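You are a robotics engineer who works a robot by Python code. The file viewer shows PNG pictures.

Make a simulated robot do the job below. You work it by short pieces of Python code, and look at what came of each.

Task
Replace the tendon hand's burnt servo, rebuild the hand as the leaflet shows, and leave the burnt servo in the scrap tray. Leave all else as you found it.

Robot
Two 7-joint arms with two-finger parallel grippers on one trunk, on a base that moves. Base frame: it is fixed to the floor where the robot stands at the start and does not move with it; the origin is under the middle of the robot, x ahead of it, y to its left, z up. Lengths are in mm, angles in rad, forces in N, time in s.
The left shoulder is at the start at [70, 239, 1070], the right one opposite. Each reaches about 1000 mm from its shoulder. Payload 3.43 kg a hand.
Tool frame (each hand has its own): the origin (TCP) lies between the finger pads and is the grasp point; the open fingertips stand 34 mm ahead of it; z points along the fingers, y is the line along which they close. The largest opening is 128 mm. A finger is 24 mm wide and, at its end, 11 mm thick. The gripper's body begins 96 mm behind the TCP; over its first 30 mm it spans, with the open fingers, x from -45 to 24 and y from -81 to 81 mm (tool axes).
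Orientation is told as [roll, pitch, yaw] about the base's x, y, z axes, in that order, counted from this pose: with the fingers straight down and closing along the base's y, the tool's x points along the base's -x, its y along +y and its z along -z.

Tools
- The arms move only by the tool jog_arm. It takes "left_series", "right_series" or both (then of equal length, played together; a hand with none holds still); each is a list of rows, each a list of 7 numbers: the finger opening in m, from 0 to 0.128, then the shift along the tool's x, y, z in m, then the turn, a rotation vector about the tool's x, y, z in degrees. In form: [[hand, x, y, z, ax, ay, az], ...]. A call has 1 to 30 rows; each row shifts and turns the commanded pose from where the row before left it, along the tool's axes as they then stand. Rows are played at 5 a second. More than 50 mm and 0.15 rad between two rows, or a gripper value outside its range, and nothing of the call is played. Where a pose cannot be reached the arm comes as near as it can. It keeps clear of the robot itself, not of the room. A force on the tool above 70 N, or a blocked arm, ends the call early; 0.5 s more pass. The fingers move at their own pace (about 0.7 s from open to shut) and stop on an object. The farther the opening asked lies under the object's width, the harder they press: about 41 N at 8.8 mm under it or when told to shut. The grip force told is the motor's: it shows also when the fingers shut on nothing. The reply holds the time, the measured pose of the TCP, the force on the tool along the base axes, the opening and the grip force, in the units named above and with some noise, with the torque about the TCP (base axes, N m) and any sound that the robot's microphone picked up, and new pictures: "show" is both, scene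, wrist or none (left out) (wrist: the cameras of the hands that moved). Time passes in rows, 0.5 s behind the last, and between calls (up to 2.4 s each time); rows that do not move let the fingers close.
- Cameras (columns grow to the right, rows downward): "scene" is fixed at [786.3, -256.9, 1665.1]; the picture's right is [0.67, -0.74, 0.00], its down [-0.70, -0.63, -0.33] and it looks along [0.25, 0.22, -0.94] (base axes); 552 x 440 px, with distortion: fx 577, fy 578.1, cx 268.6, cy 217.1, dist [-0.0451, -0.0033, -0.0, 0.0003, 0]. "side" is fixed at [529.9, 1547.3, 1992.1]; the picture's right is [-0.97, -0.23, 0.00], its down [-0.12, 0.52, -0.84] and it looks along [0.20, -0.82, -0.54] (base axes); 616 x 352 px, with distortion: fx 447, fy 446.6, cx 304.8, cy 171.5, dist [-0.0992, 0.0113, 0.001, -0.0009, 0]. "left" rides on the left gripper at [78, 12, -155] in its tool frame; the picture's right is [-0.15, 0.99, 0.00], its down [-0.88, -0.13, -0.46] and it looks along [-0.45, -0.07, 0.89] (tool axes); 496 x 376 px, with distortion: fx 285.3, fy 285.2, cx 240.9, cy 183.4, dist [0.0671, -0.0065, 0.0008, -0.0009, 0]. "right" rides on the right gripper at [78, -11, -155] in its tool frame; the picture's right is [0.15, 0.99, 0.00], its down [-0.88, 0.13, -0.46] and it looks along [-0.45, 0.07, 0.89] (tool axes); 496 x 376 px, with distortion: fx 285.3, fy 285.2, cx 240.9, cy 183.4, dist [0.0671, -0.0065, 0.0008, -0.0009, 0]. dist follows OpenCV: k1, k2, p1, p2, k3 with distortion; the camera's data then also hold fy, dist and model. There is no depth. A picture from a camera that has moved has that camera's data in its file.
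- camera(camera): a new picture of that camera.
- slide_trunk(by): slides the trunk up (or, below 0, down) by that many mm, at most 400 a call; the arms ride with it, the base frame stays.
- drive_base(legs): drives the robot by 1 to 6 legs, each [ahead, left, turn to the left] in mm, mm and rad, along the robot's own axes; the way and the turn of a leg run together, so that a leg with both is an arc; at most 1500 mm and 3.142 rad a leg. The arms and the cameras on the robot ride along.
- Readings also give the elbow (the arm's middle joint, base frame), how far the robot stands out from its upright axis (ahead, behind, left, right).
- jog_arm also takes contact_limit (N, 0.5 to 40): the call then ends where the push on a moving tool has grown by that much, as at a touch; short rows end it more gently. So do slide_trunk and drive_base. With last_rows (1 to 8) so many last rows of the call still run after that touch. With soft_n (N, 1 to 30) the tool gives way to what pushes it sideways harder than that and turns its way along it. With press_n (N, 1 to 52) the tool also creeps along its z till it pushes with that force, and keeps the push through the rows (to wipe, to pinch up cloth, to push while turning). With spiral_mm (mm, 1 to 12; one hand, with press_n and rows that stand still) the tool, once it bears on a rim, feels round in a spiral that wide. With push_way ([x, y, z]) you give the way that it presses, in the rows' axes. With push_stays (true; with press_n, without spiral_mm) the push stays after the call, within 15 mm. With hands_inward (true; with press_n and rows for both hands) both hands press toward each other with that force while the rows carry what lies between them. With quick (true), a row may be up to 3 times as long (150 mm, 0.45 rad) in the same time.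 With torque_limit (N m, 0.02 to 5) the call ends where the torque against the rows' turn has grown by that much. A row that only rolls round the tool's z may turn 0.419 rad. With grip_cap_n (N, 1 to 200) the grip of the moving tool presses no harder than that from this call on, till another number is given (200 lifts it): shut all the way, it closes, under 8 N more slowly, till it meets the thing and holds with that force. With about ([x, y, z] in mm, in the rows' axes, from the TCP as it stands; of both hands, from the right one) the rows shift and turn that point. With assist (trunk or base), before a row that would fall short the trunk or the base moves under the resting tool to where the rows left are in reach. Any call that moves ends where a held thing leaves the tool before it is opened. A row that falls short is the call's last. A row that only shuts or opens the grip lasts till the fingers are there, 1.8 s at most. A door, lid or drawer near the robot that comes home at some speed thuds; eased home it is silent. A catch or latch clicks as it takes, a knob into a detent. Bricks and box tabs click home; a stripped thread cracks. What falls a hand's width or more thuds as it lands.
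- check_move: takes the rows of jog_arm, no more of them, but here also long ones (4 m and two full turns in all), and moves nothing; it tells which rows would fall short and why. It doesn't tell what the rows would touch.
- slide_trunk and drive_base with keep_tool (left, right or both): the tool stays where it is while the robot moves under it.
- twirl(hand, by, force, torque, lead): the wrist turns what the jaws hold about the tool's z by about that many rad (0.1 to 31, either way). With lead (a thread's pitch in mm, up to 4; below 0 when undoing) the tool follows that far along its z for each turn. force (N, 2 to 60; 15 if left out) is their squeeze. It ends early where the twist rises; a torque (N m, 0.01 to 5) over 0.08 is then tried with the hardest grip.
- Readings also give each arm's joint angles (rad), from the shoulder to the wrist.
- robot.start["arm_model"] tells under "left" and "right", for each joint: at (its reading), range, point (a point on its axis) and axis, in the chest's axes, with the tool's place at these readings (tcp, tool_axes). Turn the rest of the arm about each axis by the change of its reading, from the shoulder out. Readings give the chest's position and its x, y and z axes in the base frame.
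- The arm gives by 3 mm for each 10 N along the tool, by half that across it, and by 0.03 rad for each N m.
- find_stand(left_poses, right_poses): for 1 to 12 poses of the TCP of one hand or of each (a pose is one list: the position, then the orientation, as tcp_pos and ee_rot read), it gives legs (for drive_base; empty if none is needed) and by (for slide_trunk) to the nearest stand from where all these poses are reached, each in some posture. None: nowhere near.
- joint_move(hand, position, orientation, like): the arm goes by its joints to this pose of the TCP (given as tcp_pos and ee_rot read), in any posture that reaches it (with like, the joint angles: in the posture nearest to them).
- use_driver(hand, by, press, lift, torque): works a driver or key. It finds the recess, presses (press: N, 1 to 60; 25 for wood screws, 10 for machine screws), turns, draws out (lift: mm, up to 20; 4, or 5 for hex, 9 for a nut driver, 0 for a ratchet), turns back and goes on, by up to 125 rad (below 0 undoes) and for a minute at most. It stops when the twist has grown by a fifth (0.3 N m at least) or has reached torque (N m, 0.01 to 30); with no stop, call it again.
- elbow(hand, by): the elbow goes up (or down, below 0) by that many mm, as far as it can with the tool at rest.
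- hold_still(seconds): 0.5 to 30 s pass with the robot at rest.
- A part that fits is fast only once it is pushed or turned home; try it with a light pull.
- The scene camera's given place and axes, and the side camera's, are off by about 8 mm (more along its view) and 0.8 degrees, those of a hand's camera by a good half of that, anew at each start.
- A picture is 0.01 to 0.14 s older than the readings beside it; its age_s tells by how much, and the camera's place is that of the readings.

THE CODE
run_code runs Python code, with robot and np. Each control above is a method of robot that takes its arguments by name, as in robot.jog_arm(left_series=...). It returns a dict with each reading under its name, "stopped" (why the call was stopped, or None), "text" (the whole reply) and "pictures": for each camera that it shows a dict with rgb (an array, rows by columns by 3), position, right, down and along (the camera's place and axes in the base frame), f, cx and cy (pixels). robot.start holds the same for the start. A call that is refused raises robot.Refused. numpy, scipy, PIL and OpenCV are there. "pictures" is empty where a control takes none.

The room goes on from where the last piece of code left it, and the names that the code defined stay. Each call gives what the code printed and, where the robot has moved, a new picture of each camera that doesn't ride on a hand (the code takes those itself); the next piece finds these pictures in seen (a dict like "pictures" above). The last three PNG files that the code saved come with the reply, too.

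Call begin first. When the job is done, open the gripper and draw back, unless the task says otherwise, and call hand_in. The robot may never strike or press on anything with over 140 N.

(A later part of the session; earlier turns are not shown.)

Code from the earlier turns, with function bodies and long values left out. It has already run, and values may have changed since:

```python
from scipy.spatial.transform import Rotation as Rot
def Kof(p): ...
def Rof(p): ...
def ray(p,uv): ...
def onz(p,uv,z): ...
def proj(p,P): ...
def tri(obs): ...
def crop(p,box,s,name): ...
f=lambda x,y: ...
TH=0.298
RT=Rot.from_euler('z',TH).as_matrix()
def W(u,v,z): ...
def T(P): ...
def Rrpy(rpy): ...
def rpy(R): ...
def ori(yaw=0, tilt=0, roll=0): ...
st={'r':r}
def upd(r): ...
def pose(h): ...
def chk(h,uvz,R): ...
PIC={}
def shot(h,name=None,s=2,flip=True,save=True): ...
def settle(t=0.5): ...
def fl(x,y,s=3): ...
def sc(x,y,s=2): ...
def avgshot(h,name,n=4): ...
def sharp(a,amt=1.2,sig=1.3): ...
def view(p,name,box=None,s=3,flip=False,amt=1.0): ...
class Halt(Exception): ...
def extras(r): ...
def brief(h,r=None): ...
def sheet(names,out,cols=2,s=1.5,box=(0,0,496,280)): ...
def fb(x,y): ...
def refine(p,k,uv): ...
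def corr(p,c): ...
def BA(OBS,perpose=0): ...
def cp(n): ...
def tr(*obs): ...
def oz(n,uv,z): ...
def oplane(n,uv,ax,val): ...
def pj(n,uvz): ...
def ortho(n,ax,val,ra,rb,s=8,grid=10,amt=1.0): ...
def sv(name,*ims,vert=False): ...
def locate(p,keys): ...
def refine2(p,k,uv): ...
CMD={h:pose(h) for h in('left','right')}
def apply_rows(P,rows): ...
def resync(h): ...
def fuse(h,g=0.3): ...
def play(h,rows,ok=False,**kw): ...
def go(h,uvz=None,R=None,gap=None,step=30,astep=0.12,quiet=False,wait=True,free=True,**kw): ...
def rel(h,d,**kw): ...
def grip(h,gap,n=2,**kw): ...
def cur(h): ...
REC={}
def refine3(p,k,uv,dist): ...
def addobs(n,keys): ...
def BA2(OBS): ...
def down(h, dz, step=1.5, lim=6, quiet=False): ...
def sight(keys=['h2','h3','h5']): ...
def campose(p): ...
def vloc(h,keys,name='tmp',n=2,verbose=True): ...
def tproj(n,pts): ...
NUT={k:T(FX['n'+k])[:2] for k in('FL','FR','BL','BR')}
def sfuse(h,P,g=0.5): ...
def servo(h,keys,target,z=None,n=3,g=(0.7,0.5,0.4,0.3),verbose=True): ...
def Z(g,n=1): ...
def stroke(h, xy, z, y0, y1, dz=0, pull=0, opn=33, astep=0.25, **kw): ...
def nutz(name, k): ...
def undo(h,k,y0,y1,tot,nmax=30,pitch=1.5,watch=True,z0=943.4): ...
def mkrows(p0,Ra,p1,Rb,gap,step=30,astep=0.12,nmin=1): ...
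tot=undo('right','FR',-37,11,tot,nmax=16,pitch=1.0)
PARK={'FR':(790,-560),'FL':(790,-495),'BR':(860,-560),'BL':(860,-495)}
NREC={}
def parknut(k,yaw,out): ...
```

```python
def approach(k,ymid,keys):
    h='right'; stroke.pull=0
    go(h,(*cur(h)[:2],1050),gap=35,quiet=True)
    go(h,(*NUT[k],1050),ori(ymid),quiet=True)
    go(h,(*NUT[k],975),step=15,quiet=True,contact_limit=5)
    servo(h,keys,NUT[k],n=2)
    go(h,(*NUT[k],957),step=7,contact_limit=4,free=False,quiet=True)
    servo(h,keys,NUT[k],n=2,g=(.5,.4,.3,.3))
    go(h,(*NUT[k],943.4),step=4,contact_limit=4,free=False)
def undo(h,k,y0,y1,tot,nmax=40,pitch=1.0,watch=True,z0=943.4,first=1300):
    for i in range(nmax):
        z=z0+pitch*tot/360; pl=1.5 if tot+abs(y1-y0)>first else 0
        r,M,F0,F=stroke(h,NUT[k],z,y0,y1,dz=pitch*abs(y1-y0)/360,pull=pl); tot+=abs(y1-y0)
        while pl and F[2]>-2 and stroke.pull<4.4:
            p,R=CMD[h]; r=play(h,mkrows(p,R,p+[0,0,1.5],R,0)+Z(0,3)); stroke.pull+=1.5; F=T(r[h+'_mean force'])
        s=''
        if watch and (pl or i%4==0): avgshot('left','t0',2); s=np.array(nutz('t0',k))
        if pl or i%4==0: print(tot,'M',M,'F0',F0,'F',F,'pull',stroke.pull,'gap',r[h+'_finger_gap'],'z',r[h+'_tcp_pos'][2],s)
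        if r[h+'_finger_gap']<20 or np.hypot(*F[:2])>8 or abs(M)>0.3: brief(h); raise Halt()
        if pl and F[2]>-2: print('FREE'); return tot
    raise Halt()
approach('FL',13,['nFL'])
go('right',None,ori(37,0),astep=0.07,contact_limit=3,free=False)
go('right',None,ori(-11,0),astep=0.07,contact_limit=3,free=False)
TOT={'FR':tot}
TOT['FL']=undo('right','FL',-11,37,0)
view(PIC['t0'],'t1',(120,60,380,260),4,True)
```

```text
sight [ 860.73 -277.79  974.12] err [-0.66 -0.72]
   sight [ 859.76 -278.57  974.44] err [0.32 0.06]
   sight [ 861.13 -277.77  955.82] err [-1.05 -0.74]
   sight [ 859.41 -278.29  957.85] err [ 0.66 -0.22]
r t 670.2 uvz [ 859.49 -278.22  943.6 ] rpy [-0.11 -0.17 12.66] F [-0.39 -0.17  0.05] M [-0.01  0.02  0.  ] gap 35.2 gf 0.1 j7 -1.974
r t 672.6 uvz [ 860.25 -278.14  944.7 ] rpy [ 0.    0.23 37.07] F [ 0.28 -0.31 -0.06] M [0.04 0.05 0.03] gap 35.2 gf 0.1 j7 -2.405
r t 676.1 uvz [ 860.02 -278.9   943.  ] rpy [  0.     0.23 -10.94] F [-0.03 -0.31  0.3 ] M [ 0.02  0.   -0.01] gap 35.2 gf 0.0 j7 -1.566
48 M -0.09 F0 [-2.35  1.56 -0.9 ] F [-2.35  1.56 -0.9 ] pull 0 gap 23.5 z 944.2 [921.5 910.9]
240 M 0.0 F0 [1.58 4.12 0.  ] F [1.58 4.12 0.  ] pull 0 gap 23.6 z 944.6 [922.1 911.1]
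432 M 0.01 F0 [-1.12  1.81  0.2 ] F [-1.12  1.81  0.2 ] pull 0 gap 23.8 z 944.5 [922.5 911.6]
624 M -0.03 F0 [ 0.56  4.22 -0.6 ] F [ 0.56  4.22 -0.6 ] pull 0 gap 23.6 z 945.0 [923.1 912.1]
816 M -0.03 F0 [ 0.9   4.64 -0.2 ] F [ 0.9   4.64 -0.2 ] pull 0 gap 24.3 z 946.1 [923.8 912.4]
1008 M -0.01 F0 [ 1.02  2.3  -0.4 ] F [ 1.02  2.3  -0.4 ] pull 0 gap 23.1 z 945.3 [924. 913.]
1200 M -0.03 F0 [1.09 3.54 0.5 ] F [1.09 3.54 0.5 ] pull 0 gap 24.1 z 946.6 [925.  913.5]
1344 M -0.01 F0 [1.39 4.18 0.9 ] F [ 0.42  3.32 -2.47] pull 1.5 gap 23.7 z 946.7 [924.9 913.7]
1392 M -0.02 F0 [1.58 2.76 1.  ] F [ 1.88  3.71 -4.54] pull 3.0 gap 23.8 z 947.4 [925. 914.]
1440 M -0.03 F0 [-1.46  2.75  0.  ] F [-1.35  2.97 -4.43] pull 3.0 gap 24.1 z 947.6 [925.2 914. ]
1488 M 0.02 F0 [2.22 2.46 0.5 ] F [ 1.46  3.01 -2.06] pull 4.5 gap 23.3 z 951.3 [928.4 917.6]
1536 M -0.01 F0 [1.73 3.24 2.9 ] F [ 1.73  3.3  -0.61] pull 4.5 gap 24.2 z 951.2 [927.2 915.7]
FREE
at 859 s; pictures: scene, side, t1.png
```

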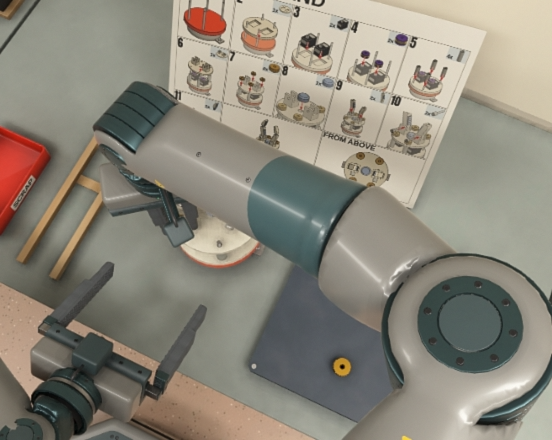

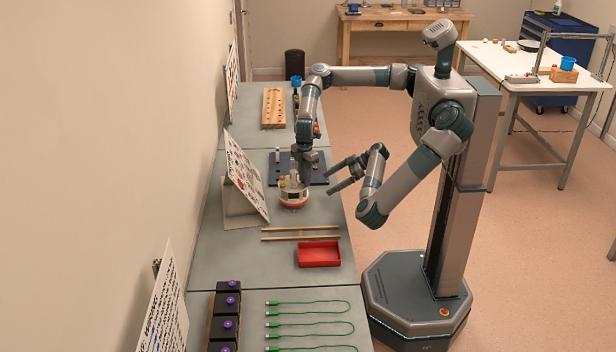

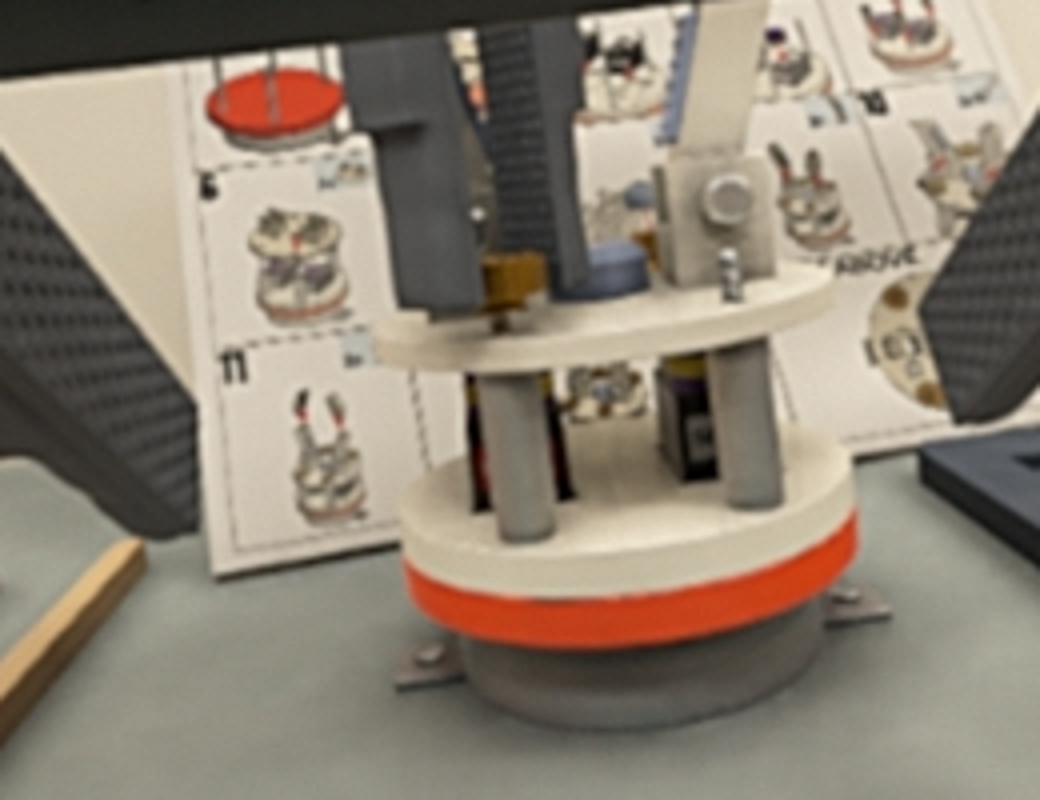

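```python
rel('right',(0.2,0.5,0))
p,R=CMD['right']; CMD['right']=(W(*NUT['FL'],T(p)[2]),R)
parknut('FL',0,-10)
```

```text
r t 860.3 uvz [ 860.18 -279.06  951.6 ] rpy [ 0.11  0.11 37.07] F [ 1.2   2.45 -1.1 ] M [ 0.1  -0.02 -0.03] gap 23.9 gf 24.6 j7 -2.403
r t 875.2 uvz [ 790.68 -493.4   853.8 ] rpy [ 0.06 -0.11  0.17] F [ 0.22 -0.13  2.07] M [ 0.01  0.02 -0.01] gap 23.9 gf 24.4 j7 -1.812
r t 876.5 uvz [ 790.1  -495.31  852.6 ] rpy [ 0.06 -0.11  0.17] F [ 0.3   0.21 -0.16] M [0.02 0.   0.  ] gap 27.9 gf 0.0 j7 -1.812
r t 877.8 uvz [ 790.29 -495.37  852.5 ] rpy [0.17 0.   0.17] F [-0.5  -0.03  0.19] M [-0.04  0.    0.  ] gap 36.0 gf 0.2 j7 -1.815
r t 879.2 uvz [ 791.23 -495.03  892.6 ] rpy [0.17 0.   0.17] F [-0.13  0.25  0.1 ] M [0.01 0.03 0.02] gap 36.0 gf 0.1 j7 -1.817
at 879 s; pictures: scene, side, t2.png
```

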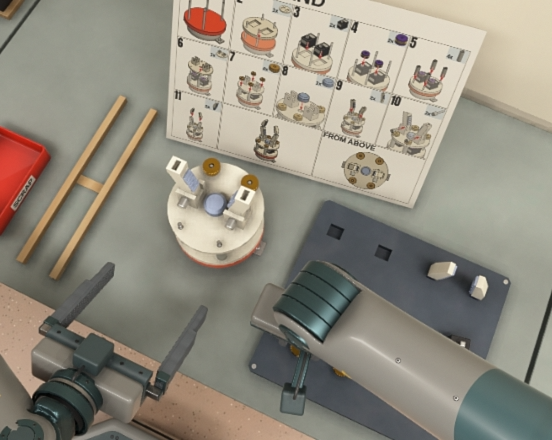

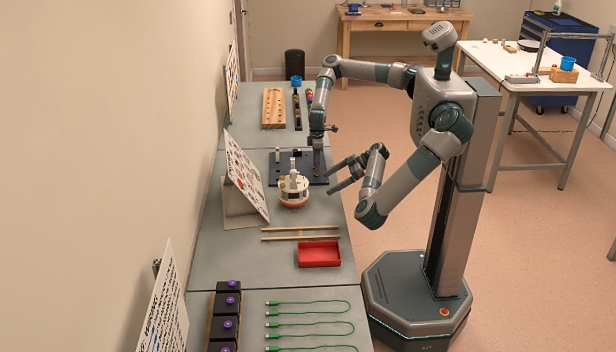

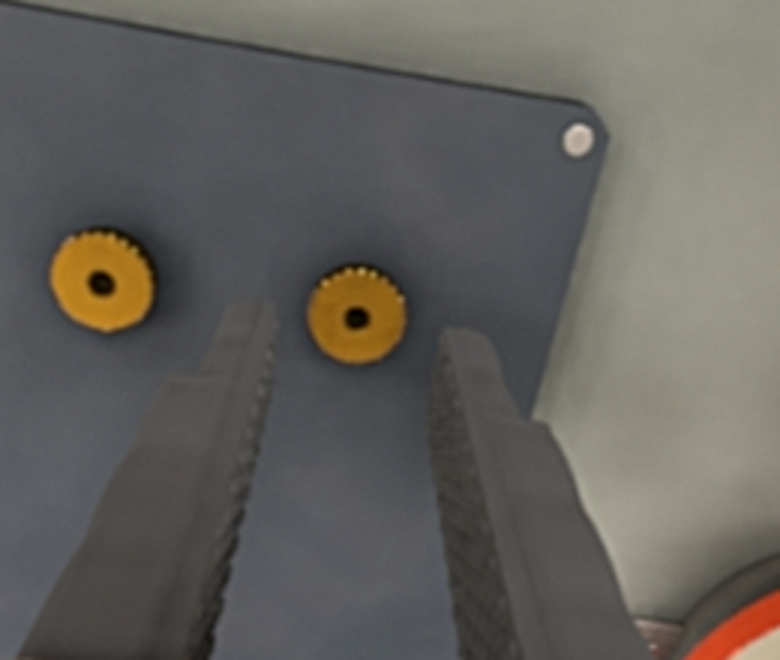

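```python
def ease(h,F,g=0.04):
    p,R=CMD[h]; CMD[h]=(p-RT@np.array([F[0],F[1],0])*g,R)
def undo(h,k,y0,y1,tot,nmax=40,pitch=1.0,watch=False,z0=943.4,first=1300):
    for i in range(nmax):
        z=z0+pitch*tot/360; pl=1.5 if tot+abs(y1-y0)>first else 0
        r,M,F0,F=stroke(h,NUT[k],z,y0,y1,dz=pitch*abs(y1-y0)/360,pull=pl); tot+=abs(y1-y0)
        while pl and F[2]>-3.5 and stroke.pull<4.4:
            p,R=CMD[h]; r=play(h,mkrows(p,R,p+[0,0,1.5],R,0)+Z(0,3)); stroke.pull+=1.5; F=T(r[h+'_mean force'])
        ease(h,F0)
        if pl or i%3==0: print(tot,'M',M,'F0',F0,'F',F,'pull',stroke.pull,'gap',r[h+'_finger_gap'],'z',r[h+'_tcp_pos'][2])
        if r[h+'_finger_gap']<20 or np.hypot(*F[:2])>8 or abs(M)>0.3: brief(h); raise Halt()
        if pl and F[2]>-3.5: print('FREE'); return tot
    raise Halt()
approach('BR',0,['nBR'])
go('right',None,ori(38,0),astep=0.07,contact_limit=3,free=False)
go('right',None,ori(-38,0),astep=0.07,contact_limit=3,free=False)
p=avgshot('right','t2'); view(PIC['t2'],'t2',(140,80,360,260),4)
TOT['BR']=undo('right','BR',-38,38,0)
```

```text
sight [ 955.34 -340.07  974.54] err [0.51 1.1 ]
   sight [ 956.61 -338.36  972.89] err [-0.76 -0.61]
   sight [ 955.27 -338.45  957.88] err [ 0.57 -0.53]
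   sight [ 955.52 -338.97  957.78] err [ 0.32 -0.01]
r t 896.3 uvz [ 956.26 -339.53  942.7 ] rpy [-0.23  0.17 -0.29] F [-0.02 -0.17 -0.22] M [-0.03 -0.02  0.05] gap 35.1 gf 0.1 j7 -2.087
r t 899.5 uvz [ 956.3  -338.71  943.1 ] rpy [ 0.06  0.11 38.16] F [-0.08 -0.36  0.03] M [-0.   -0.01 -0.02] gap 35.1 gf 0.1 j7 -2.756
r t 904.3 uvz [ 956.93 -339.74  943.  ] rpy [  0.     0.17 -37.87] F [-0.1  -0.03  0.04] M [0.04 0.03 0.03] gap 35.1 gf 0.1 j7 -1.435
76 M -0.06 F0 [-0.15  2.24  0.  ] F [-0.15  2.24  0.  ] pull 0 gap 23.8 z 943.1
304 M -0.03 F0 [2.37 1.57 0.5 ] F [2.37 1.57 0.5 ] pull 0 gap 23.8 z 944.3
532 M -0.03 F0 [-1.55  1.42 -0.3 ] F [-1.55  1.42 -0.3 ] pull 0 gap 23.4 z 945.1
760 M -0.02 F0 [-1.06 -0.72 -0.1 ] F [-1.06 -0.72 -0.1 ] pull 0 gap 23.9 z 944.4
988 M -0.06 F0 [-2.62 -3.07 -0.6 ] F [-2.62 -3.07 -0.6 ] pull 0 gap 23.5 z 945.7
1216 M -0.02 F0 [-3.16  1.29  0.4 ] F [-3.16  1.29  0.4 ] pull 0 gap 24.0 z 946.0
1368 M -0.02 F0 [-2.99 -0.55  0.  ] F [-2.05 -1.65 -6.22] pull 3.0 gap 23.6 z 946.6
1444 M -0.03 F0 [-0.82  0.04  0.2 ] F [-0.71 -0.06 -7.06] pull 3.0 gap 24.0 z 946.5
1520 M 0.01 F0 [ 1.68  0.01 -0.7 ] F [ 0.36  0.54 -0.73] pull 4.5 gap 23.7 z 952.4
FREE
at 1051 s; pictures: scene, side, t2.png
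```

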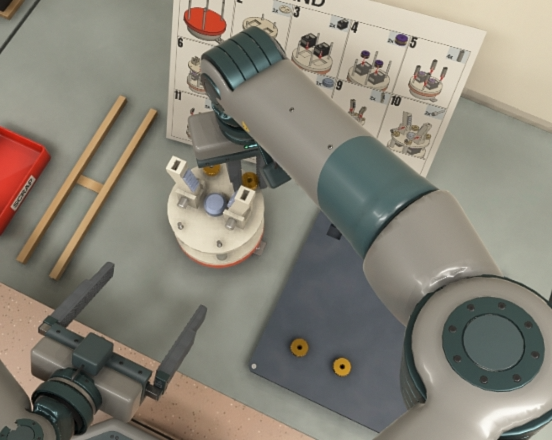

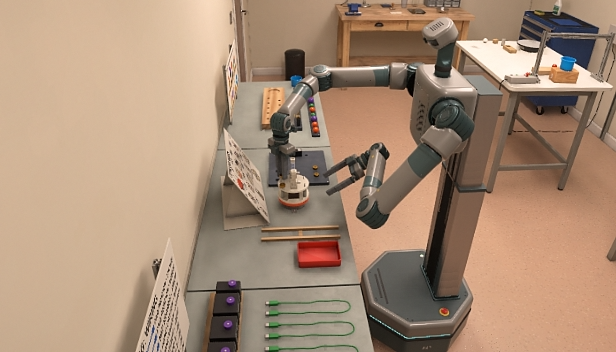

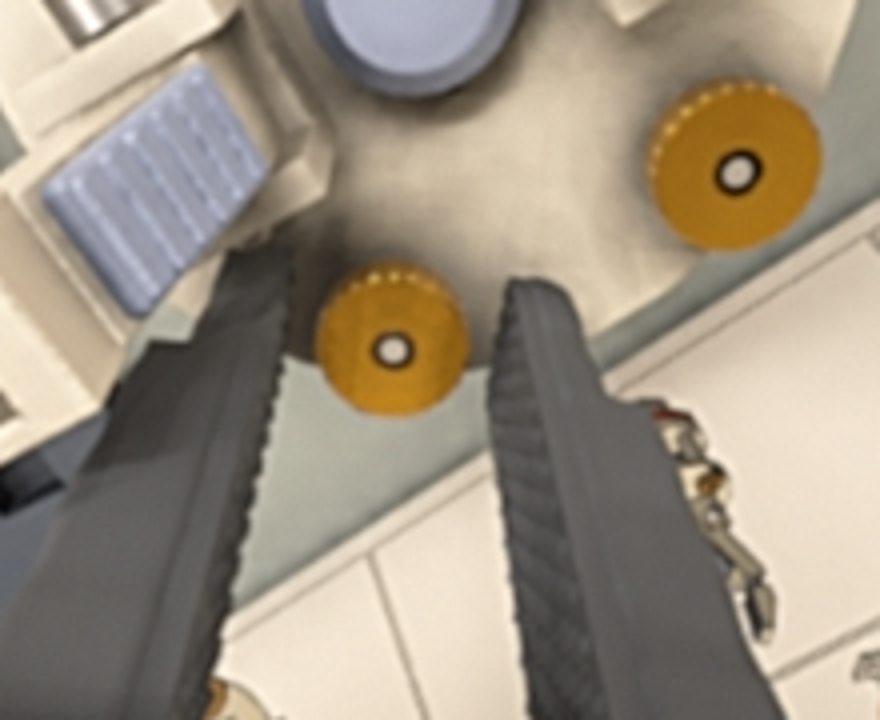

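```python
def parknut(k,yaw,out):
    h='right'; stroke.pull=0
    z=cur(h)[2]
    go(h,(*NUT[k],z+16),step=4,contact_limit=6,quiet=True)
    avgshot(h,'nut_'+k)
    go(h,(NUT[k][0]+out,NUT[k][1],1065),step=20,quiet=True)
    go(h,(*PARK[k],1065),ori(yaw),quiet=True)
    go(h,(*PARK[k],858),quiet=True)
    ok=down(h,10,step=1,lim=1.8,quiet=True); brief(h)
    if ok: raise Halt()
    NREC[k]=campose(avgshot(h,'nutp_'+k))
    grip(h,28); grip(h,36)
    rel(h,(0,0,40),free=True)
    p=avgshot(h,'t2'); view(p,'t2',(120,40,380,260),3)
parknut('BR',0,8)
def approach(k,ymid,keys):
    h='right'; stroke.pull=0
    go(h,(*cur(h)[:2],1060),gap=35,quiet=True)
    go(h,(*NUT[k],1060),ori(ymid),quiet=True)
    go(h,(*NUT[k],975),step=15,quiet=True,contact_limit=5)
    servo(h,keys,NUT[k],n=2)
    go(h,(*NUT[k],957),step=7,contact_limit=4,free=False,quiet=True)
    servo(h,keys,NUT[k],n=2,g=(.5,.4,.3,.3))
    go(h,(*NUT[k],943.4),step=4,contact_limit=4,free=False)
approach('BL',0,['nBL'])
go('right',None,ori(38,0),astep=0.07,contact_limit=3,free=False)
go('right',None,ori(-38,0),astep=0.07,contact_limit=3,free=False)
TOT['BL']=undo('right','BL',-38,38,0)
```

```text
r t 1069.7 uvz [ 861.29 -558.81  851.4 ] rpy [ 0.    0.   -0.11] F [ 0.02 -0.9   2.68] M [-0.01  0.01  0.01] gap 23.7 gf 24.5 j7 -2.129
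r t 1071.0 uvz [ 860.69 -560.09  851.1 ] rpy [ 0.    0.23 -0.11] F [-0.66  0.09  0.58] M [-0.01  0.03 -0.01] gap 28.5 gf 0.0 j7 -2.133
r t 1072.3 uvz [ 858.76 -558.87  850.4 ] rpy [ 0.29 -0.23 -0.11] F [-0.37  0.77  1.22] M [-0.03 -0.01  0.  ] gap 36.3 gf 0.1 j7 -2.129
r t 1073.7 uvz [ 859.86 -560.05  889.9 ] rpy [ 0.29 -0.23 -0.11] F [ 0.44 -0.07  0.15] M [-0.01 -0.01  0.02] gap 36.3 gf 0.2 j7 -2.122
   sight [ 956.91 -278.31  974.65] err [-0.78 -0.52]
   sight [ 956.23 -278.9   974.68] err [-0.11  0.08]
   sight [ 955.71 -279.18  956.74] err [0.41 0.36]
   sight [ 955.55 -278.53  956.74] err [ 0.57 -0.29]
r t 1090.9 uvz [ 955.84 -279.25  943.1 ] rpy [ 0.23 -0.06 -0.11] F [-0.13  0.01  0.12] M [ 0.01 -0.   -0.02] gap 34.9 gf 0.1 j7 -2.059
r t 1094.0 uvz [ 955.4  -278.28  943.9 ] rpy [-0.4   0.46 38.1 ] F [ 0.03  0.14 -0.14] M [0.   0.   0.03] gap 34.9 gf 0.0 j7 -2.728
r t 1098.8 uvz [ 958.48 -278.81  943.3 ] rpy [ -0.17  -0.06 -37.99] F [0.08 0.17 0.13] M [ 0.   -0.03 -0.02] gap 34.9 gf 0.2 j7 -1.403
76 M -0.06 F0 [ 1.32 -2.18  0.  ] F [ 1.32 -2.18  0.  ] pull 0 gap 23.6 z 943.3
304 M 0.01 F0 [-0.15  2.24  0.3 ] F [-0.15  2.24  0.3 ] pull 0 gap 24.1 z 943.2
532 M -0.03 F0 [-1.6   0.59  3.1 ] F [-1.6   0.59  3.1 ] pull 0 gap 23.5 z 945.6
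760 M -0.01 F0 [-2.65 -0.13  0.4 ] F [-2.65 -0.13  0.4 ] pull 0 gap 23.9 z 946.1
988 M 0.05 F0 [ 1.52 -1.2  -1.4 ] F [ 1.52 -1.2  -1.4 ] pull 0 gap 23.8 z 946.3
1216 M -0.02 F0 [-0.25 -1.49  1.8 ] F [-0.25 -1.49  1.8 ] pull 0 gap 24.0 z 946.9
1368 M 0.01 F0 [-1.21  0.16  0.9 ] F [-0.72 -0.32 -3.51] pull 1.5 gap 23.5 z 947.5
1444 M 0.01 F0 [ 3.68  0.75 -0.2 ] F [ 3.27  0.22 -3.81] pull 1.5 gap 24.0 z 947.0
1520 M 0.03 F0 [ 2.51  1.01 -0.3 ] F [-0.17  0.01 -0.42] pull 4.5 gap 23.5 z 952.3
FREE
at 1246 s; pictures: scene, side, t2.png
```

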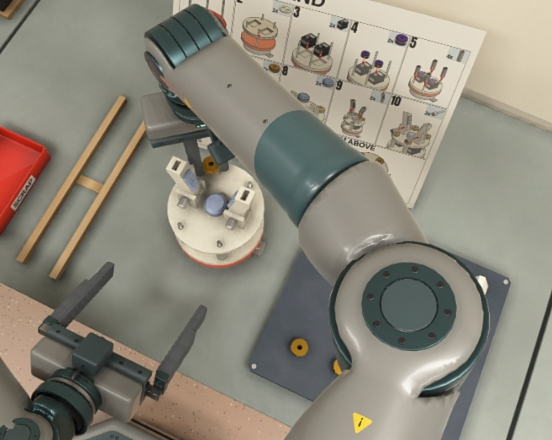

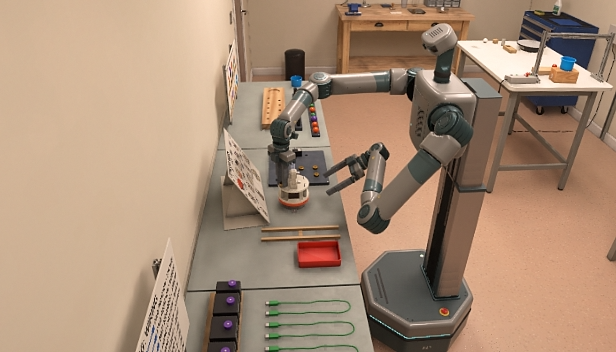

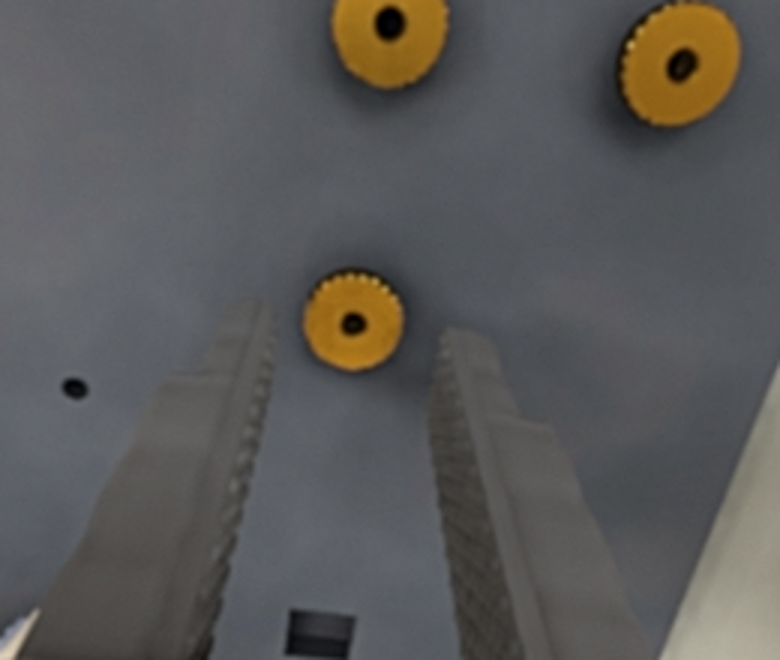

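```python
parknut('BL',0,8)
go('right',(860,-520,1060))
def hor(side=1,yaw=0):
    x=np.array([0,side,0.]); z=np.array([1.,0,0]); y=np.cross(z,x)
    return Rot.from_euler('z',TH+np.radians(yaw)).as_matrix()@np.array([x,y,z]).T
for side in(1,-1):
    p0,Ra=CMD['left']; rows=mkrows(p0,Ra,W(760,-308.7,905),hor(side),0.04,step=60,astep=0.2); p1,R1=apply_rows((p0,Ra),rows)
    for t in [(850,-308.7,905),(850,-308.7,960),(760,-308.7,980),(780,-60,980)]:
        rr=mkrows(p1,R1,W(*t),R1,0.04,step=60); rows+=rr; p1,R1=apply_rows((p1,R1),rr)
    print(side,len(rows),robot.check_move(left_series=rows)['text'])
print(st['r']['left_joint angles'],T(st['r']['left_elbow']))
avgshot('left','e1'); sv('o1',ortho('e1',0,841,(-235,-385),(950,820),7))
```

```text
r t 1261.8 uvz [ 860.47 -496.42  852.3 ] rpy [-0.06 -0.17  0.17] F [0.53 0.29 2.72] M [0.   0.04 0.  ] gap 23.5 gf 24.6 j7 -2.014
r t 1263.5 uvz [ 862.71 -496.27  851.5 ] rpy [-0.06  0.06  0.29] F [-0.2   0.01  0.34] M [-0.    0.02  0.01] gap 28.5 gf 0.1 j7 -2.019
r t 1264.8 uvz [ 862.31 -496.57  851.3 ] rpy [-0.06  0.06  0.29] F [ 0.    0.11 -0.17] M [ 0.02  0.01 -0.01] gap 36.1 gf 0.1 j7 -2.021
r t 1266.2 uvz [ 860.43 -496.2   891.4 ] rpy [0.06 0.17 0.23] F [ 0.38 -0.19  0.54] M [0.02 0.03 0.01] gap 36.1 gf 0.0 j7 -2.012
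r t 1269.0 uvz [ 857.73 -520.68 1059.3 ] rpy [0.11 0.17 0.23] F [ 0.03 -0.26  0.24] M [-0.03 -0.02  0.01] gap 36.1 gf 0.1 j7 -2.063
1 19 every row is in reach
-1 19 every row is in reach
[0.71, 0.253, -1.566, 2.269, -0.297, -1.998, 1.438] [608.81  26.83 966.9 ]
at 1269 s; pictures: scene, side, t2.png, o1.png
```

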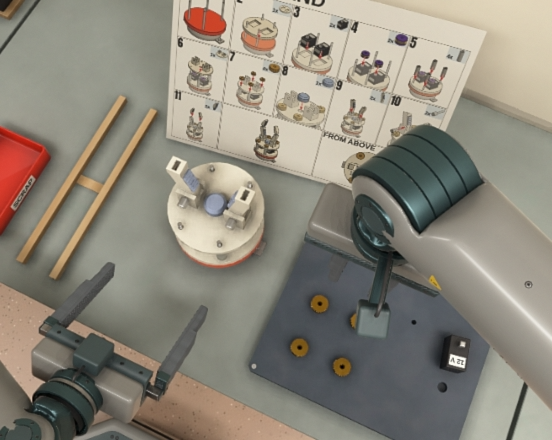

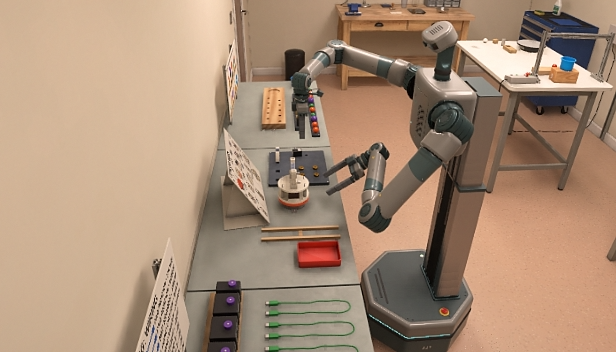

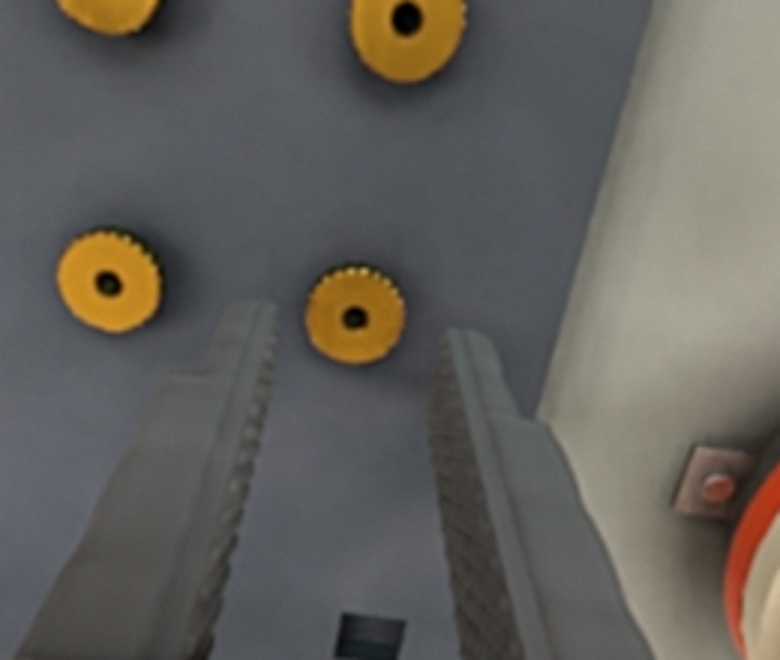

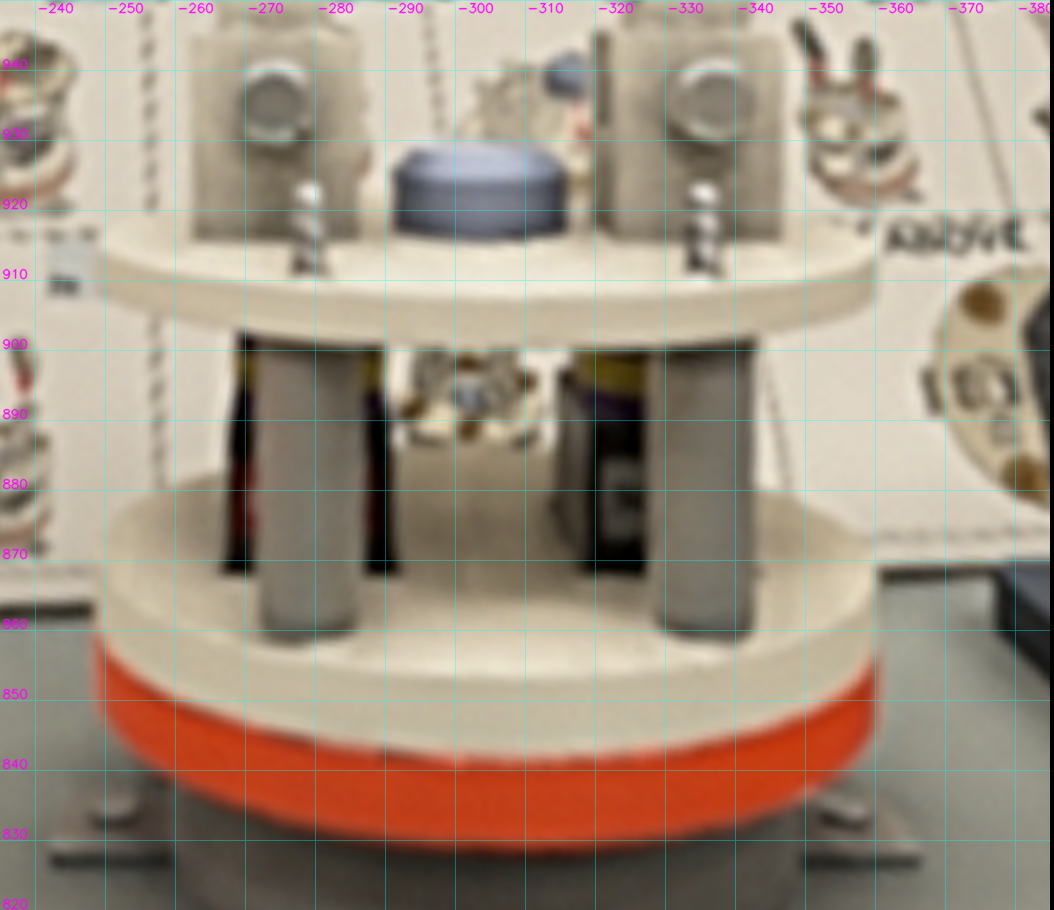

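```python
go('left',(740,-300,940),gap=30)
go('left',(760,-308.6,930),hor(1),astep=0.1)
go('left',(795,-308.6,904),step=10,contact_limit=4)
print(st['r']['left_joint angles'],T(st['r']['left_elbow']))
p=avgshot('left','t1'); view(p,'t1',(100,0,400,260),4)
go('right',(880,-400,1060),ori(-90,0),gap=100)
p=avgshot('right','t2'); view(p,'t2',(60,0,430,260),3)
```

```text
l t 1270.5 uvz [ 741.09 -300.64  939.1 ] rpy [ -0.23 -55.92   0.23] F [ 0.06 -0.05 -0.35] M [ 0.01 -0.04  0.  ] gap 29.9 gf 0.0 j7 1.333
l t 1275.7 uvz [ 761.07 -308.14  930.4 ] rpy [ 89.84   0.17 -90.01] F [ 0.27 -0.01  0.12] M [-0.01  0.02  0.03] gap 29.9 gf 0.0 j7 -0.155
l t 1278.4 uvz [ 794.82 -306.89  902.6 ] rpy [ 89.84   0.17 -90.01] F [-0.04  0.28 -0.41] M [ 0.    0.01 -0.03] gap 29.9 gf 0.0 j7 -0.059
[0.478, 0.26, -1.529, 1.874, -1.08, -1.555, -0.059] [533.59  33.3  911.8 ]
r t 1282.3 uvz [ 880.76 -399.72 1059.7 ] rpy [ -0.06  -0.06 -89.9 ] F [-0.1   0.19 -0.02] M [ 0.01  0.01 -0.01] gap 100.4 gf 0.0 j7 -0.365
at 1282 s; pictures: scene, side, t1.png, t2.png
```

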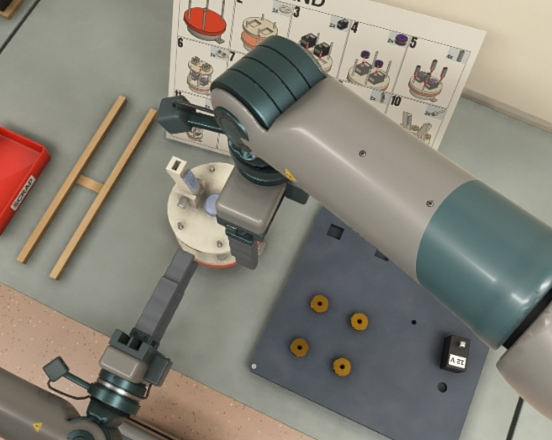

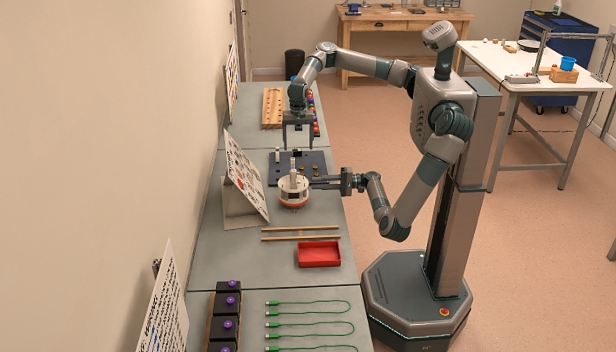

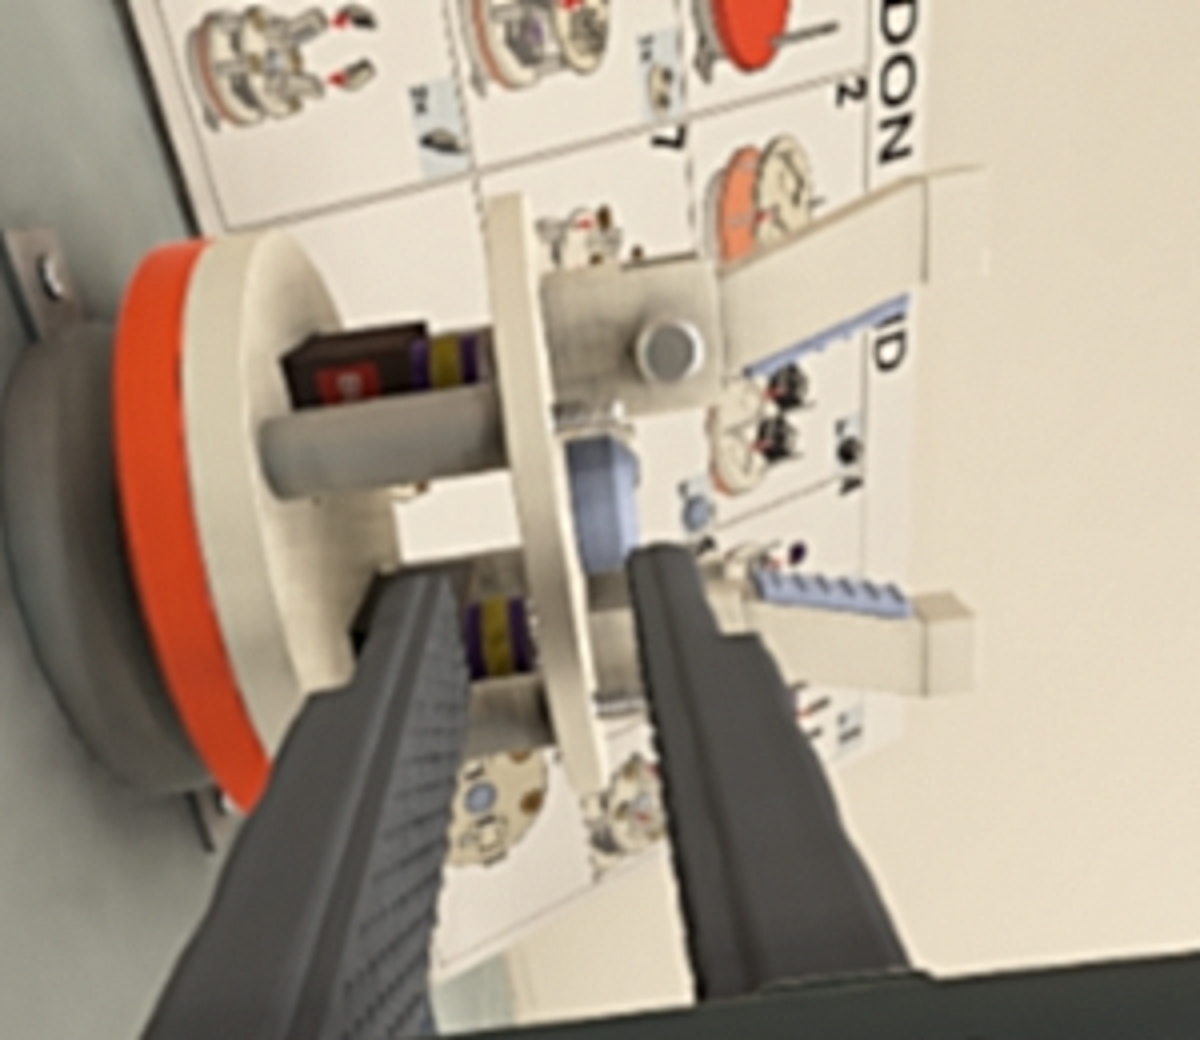

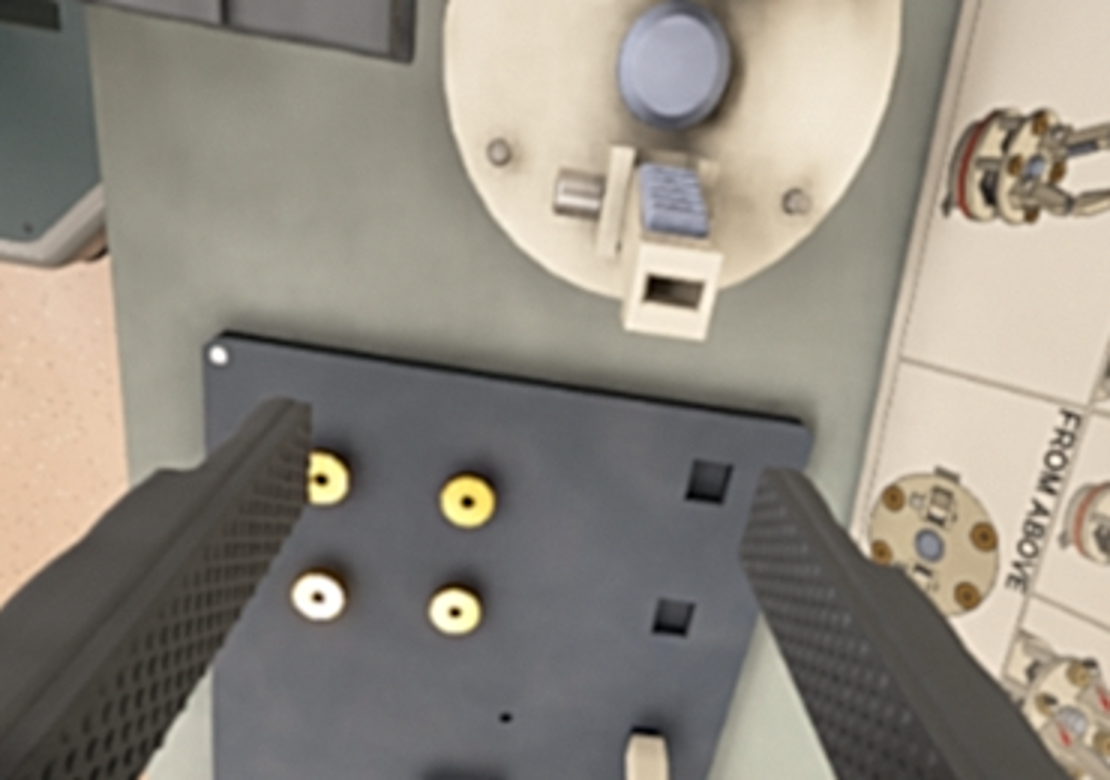

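```python
go('right',(885,-360,1075),ori(-90,0))
go('left',(800,-308.6,904.0),gap=24)
go('left',(852,-308.6,904.0),step=6,contact_limit=3)
p=avgshot('left','t1'); view(p,'t1',(140,40,360,240),5)
p=avgshot('right','t2'); view(p,'t2',(100,0,400,200),4)
sv('o1',ortho('t1',1,-296.6,(820,900),(935,870),10))
```

```text
r t 1284.0 uvz [ 884.36 -358.35 1075.6 ] rpy [ -0.06  -0.06 -89.9 ] F [ 0.1   0.41 -0.43] M [0.   0.01 0.03] gap 100.4 gf 0.0 j7 -0.333
l t 1286.1 uvz [ 799.33 -308.59  904.5 ] rpy [ 89.84   0.17 -90.01] F [-0.05  0.03  0.19] M [-0.02  0.02  0.01] gap 23.9 gf 0.1 j7 -0.058
l t 1289.2 uvz [ 851.38 -308.05  902.5 ] rpy [ 89.9    0.11 -90.01] F [-0.48  0.3   0.23] M [-0.04  0.   -0.03] gap 23.9 gf 0.0 j7 -0.014
at 1289 s; pictures: scene, side, t1.png, t2.png, o1.png
```

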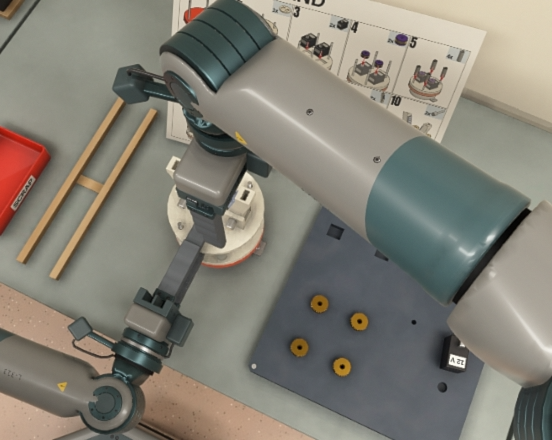

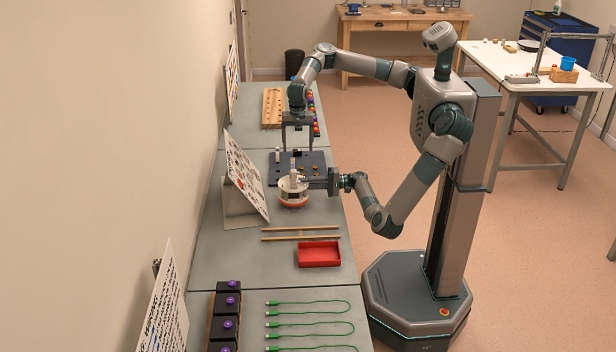

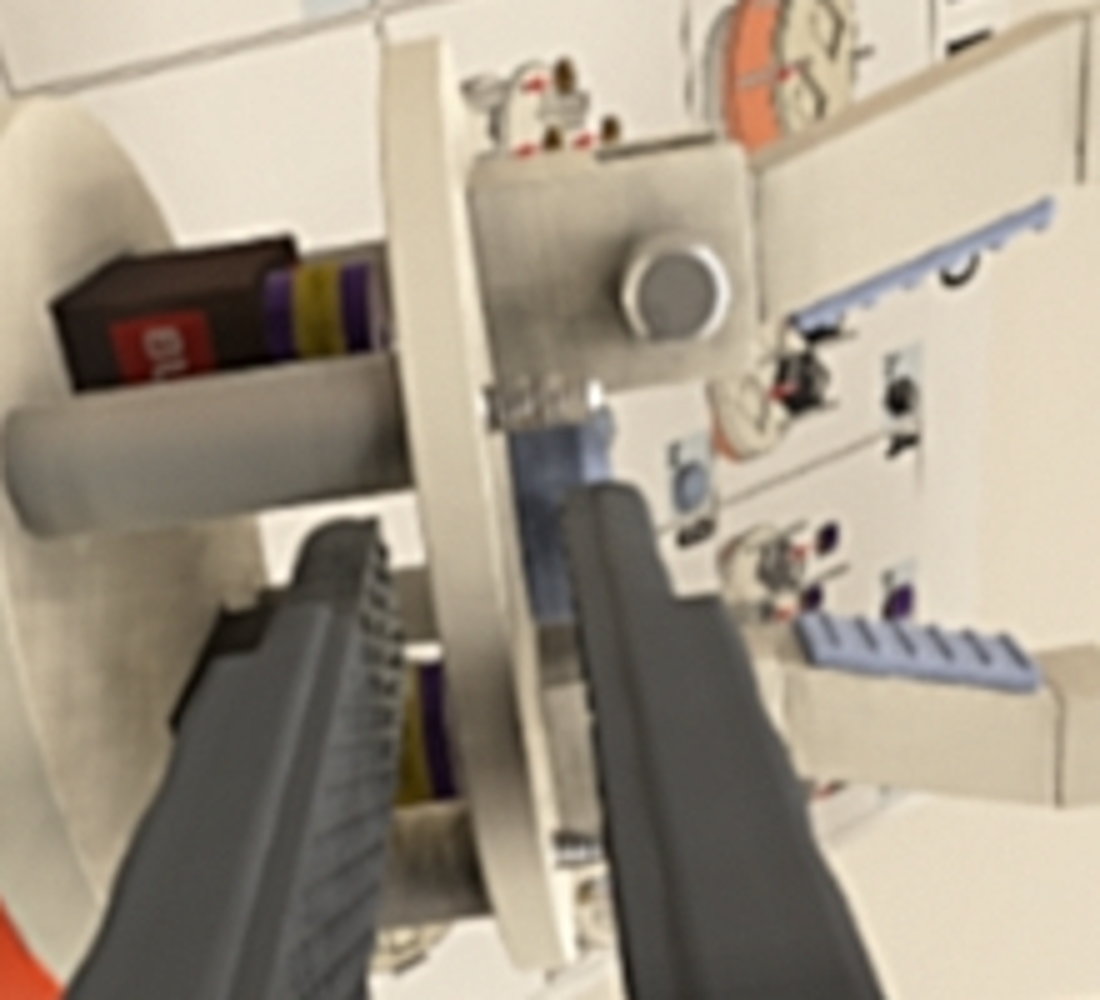

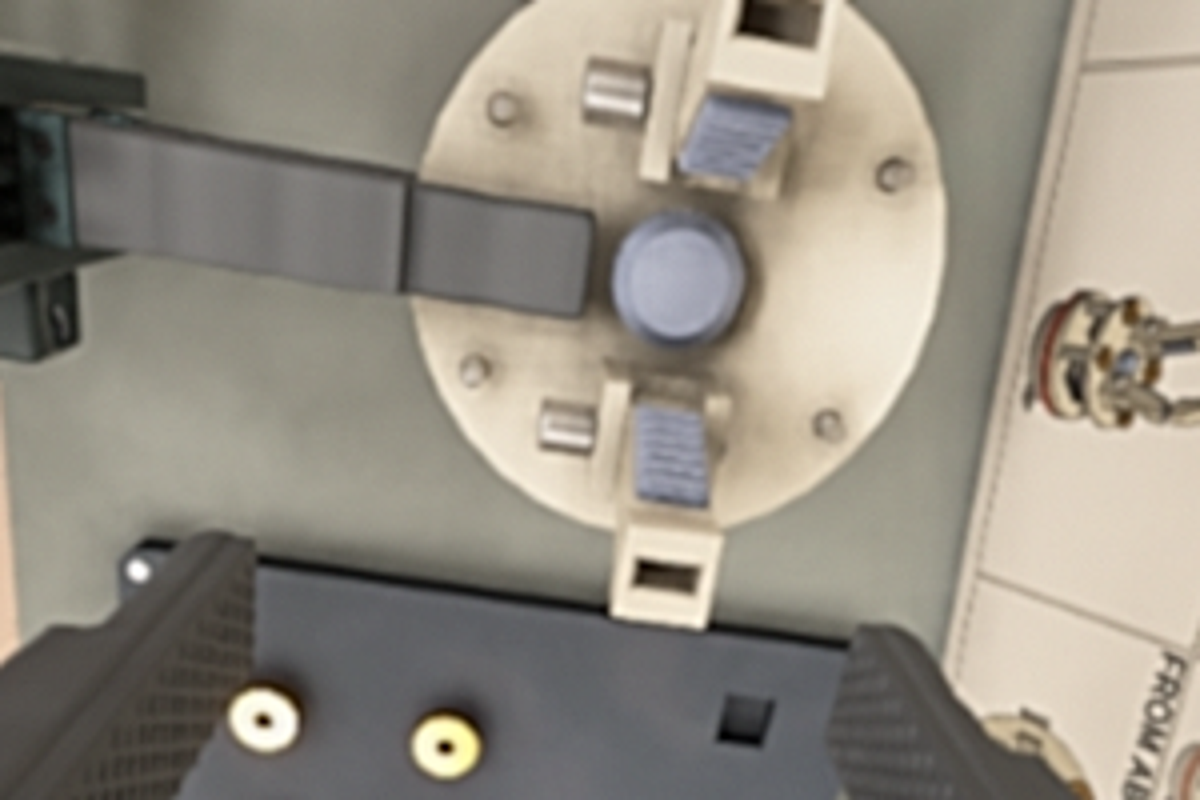

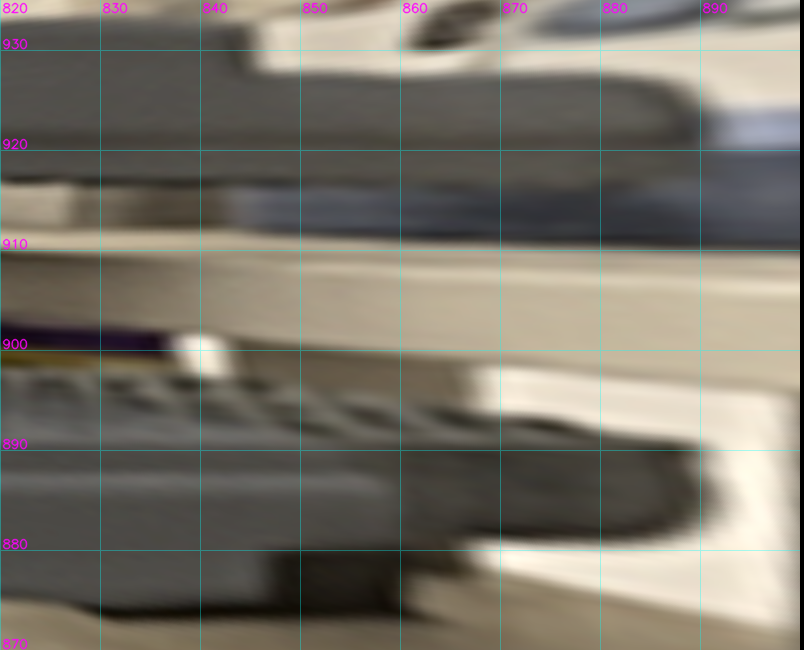

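```python
go('left',(852,-308.6,904.2),free=False)
grip('left',14); grip('left',0,n=3,grip_cap_n=38)
avgshot('left','plate_L'); avgshot('right','plate_R'); REC['plate']=(pose('left'),CMD['left'],campose(PIC['plate_L']),st['r']['left_joint angles'],st['r']['chest position'])
for i in range(6):
    rel('left',(0,0,1.0))
    F=T(st['r']['left_mean force'])
    if np.abs(F).max()>14: break
p=avgshot('left','t1'); view(p,'t1',(140,40,360,240),5)
```

```text
l t 1290.3 uvz [ 852.03 -308.67  903.8 ] rpy [ 89.9    0.11 -90.01] F [ 0.2   0.25 -0.18] M [ 0.01  0.02 -0.01] gap 23.9 gf 0.0 j7 -0.016
l t 1291.3 uvz [ 852.5  -309.86  903.8 ] rpy [ 89.78   0.11 -90.01] F [-0.3  -0.15 -0.02] M [-0.03  0.01  0.02] gap 13.5 gf 0.1 j7 -0.016
l t 1292.8 uvz [ 852.66 -310.01  903.9 ] rpy [ 89.95   0.   -89.9 ] F [0.12 0.04 0.01] M [-0.11  0.08  0.01] gap 7.9 gf 41.2 j7 -0.012
l t 1293.6 uvz [ 852.56 -309.98  903.9 ] rpy [ 89.95   0.   -89.9 ] F [0.03 0.13 0.14] M [-0.09  0.02  0.04] gap 7.9 gf 40.8 j7 -0.012
l t 1294.6 uvz [ 852.7  -310.23  904.3 ] rpy [ 89.78   0.17 -89.78] F [-0.37  1.47 -2.02] M [-0.03  0.1   0.03] gap 7.9 gf 41.0 j7 -0.019
l t 1295.5 uvz [ 850.88 -308.31  905.3 ] rpy [ 89.73   0.17 -90.01] F [-0.13  0.47 -2.68] M [0.04 0.11 0.  ] gap 7.9 gf 41.0 j7 -0.023
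l t 1296.6 uvz [ 850.94 -308.12  907.  ] rpy [ 89.73   0.23 -90.01] F [-0.19  0.54 -2.45] M [-0.02  0.13  0.02] gap 7.9 gf 41.4 j7 -0.026
l t 1297.4 uvz [ 851.76 -308.17  908.  ] rpy [ 89.73   0.23 -90.01] F [-0.4   0.21 -2.78] M [-0.01  0.14  0.02] gap 7.9 gf 41.1 j7 -0.028
l t 1298.5 uvz [ 852.44 -308.69  908.5 ] rpy [ 89.73   0.23 -90.01] F [ 0.2   0.22 -2.93] M [0.01 0.13 0.03] gap 7.9 gf 40.9 j7 -0.031
at 1298 s; pictures: scene, side, t1.png
```

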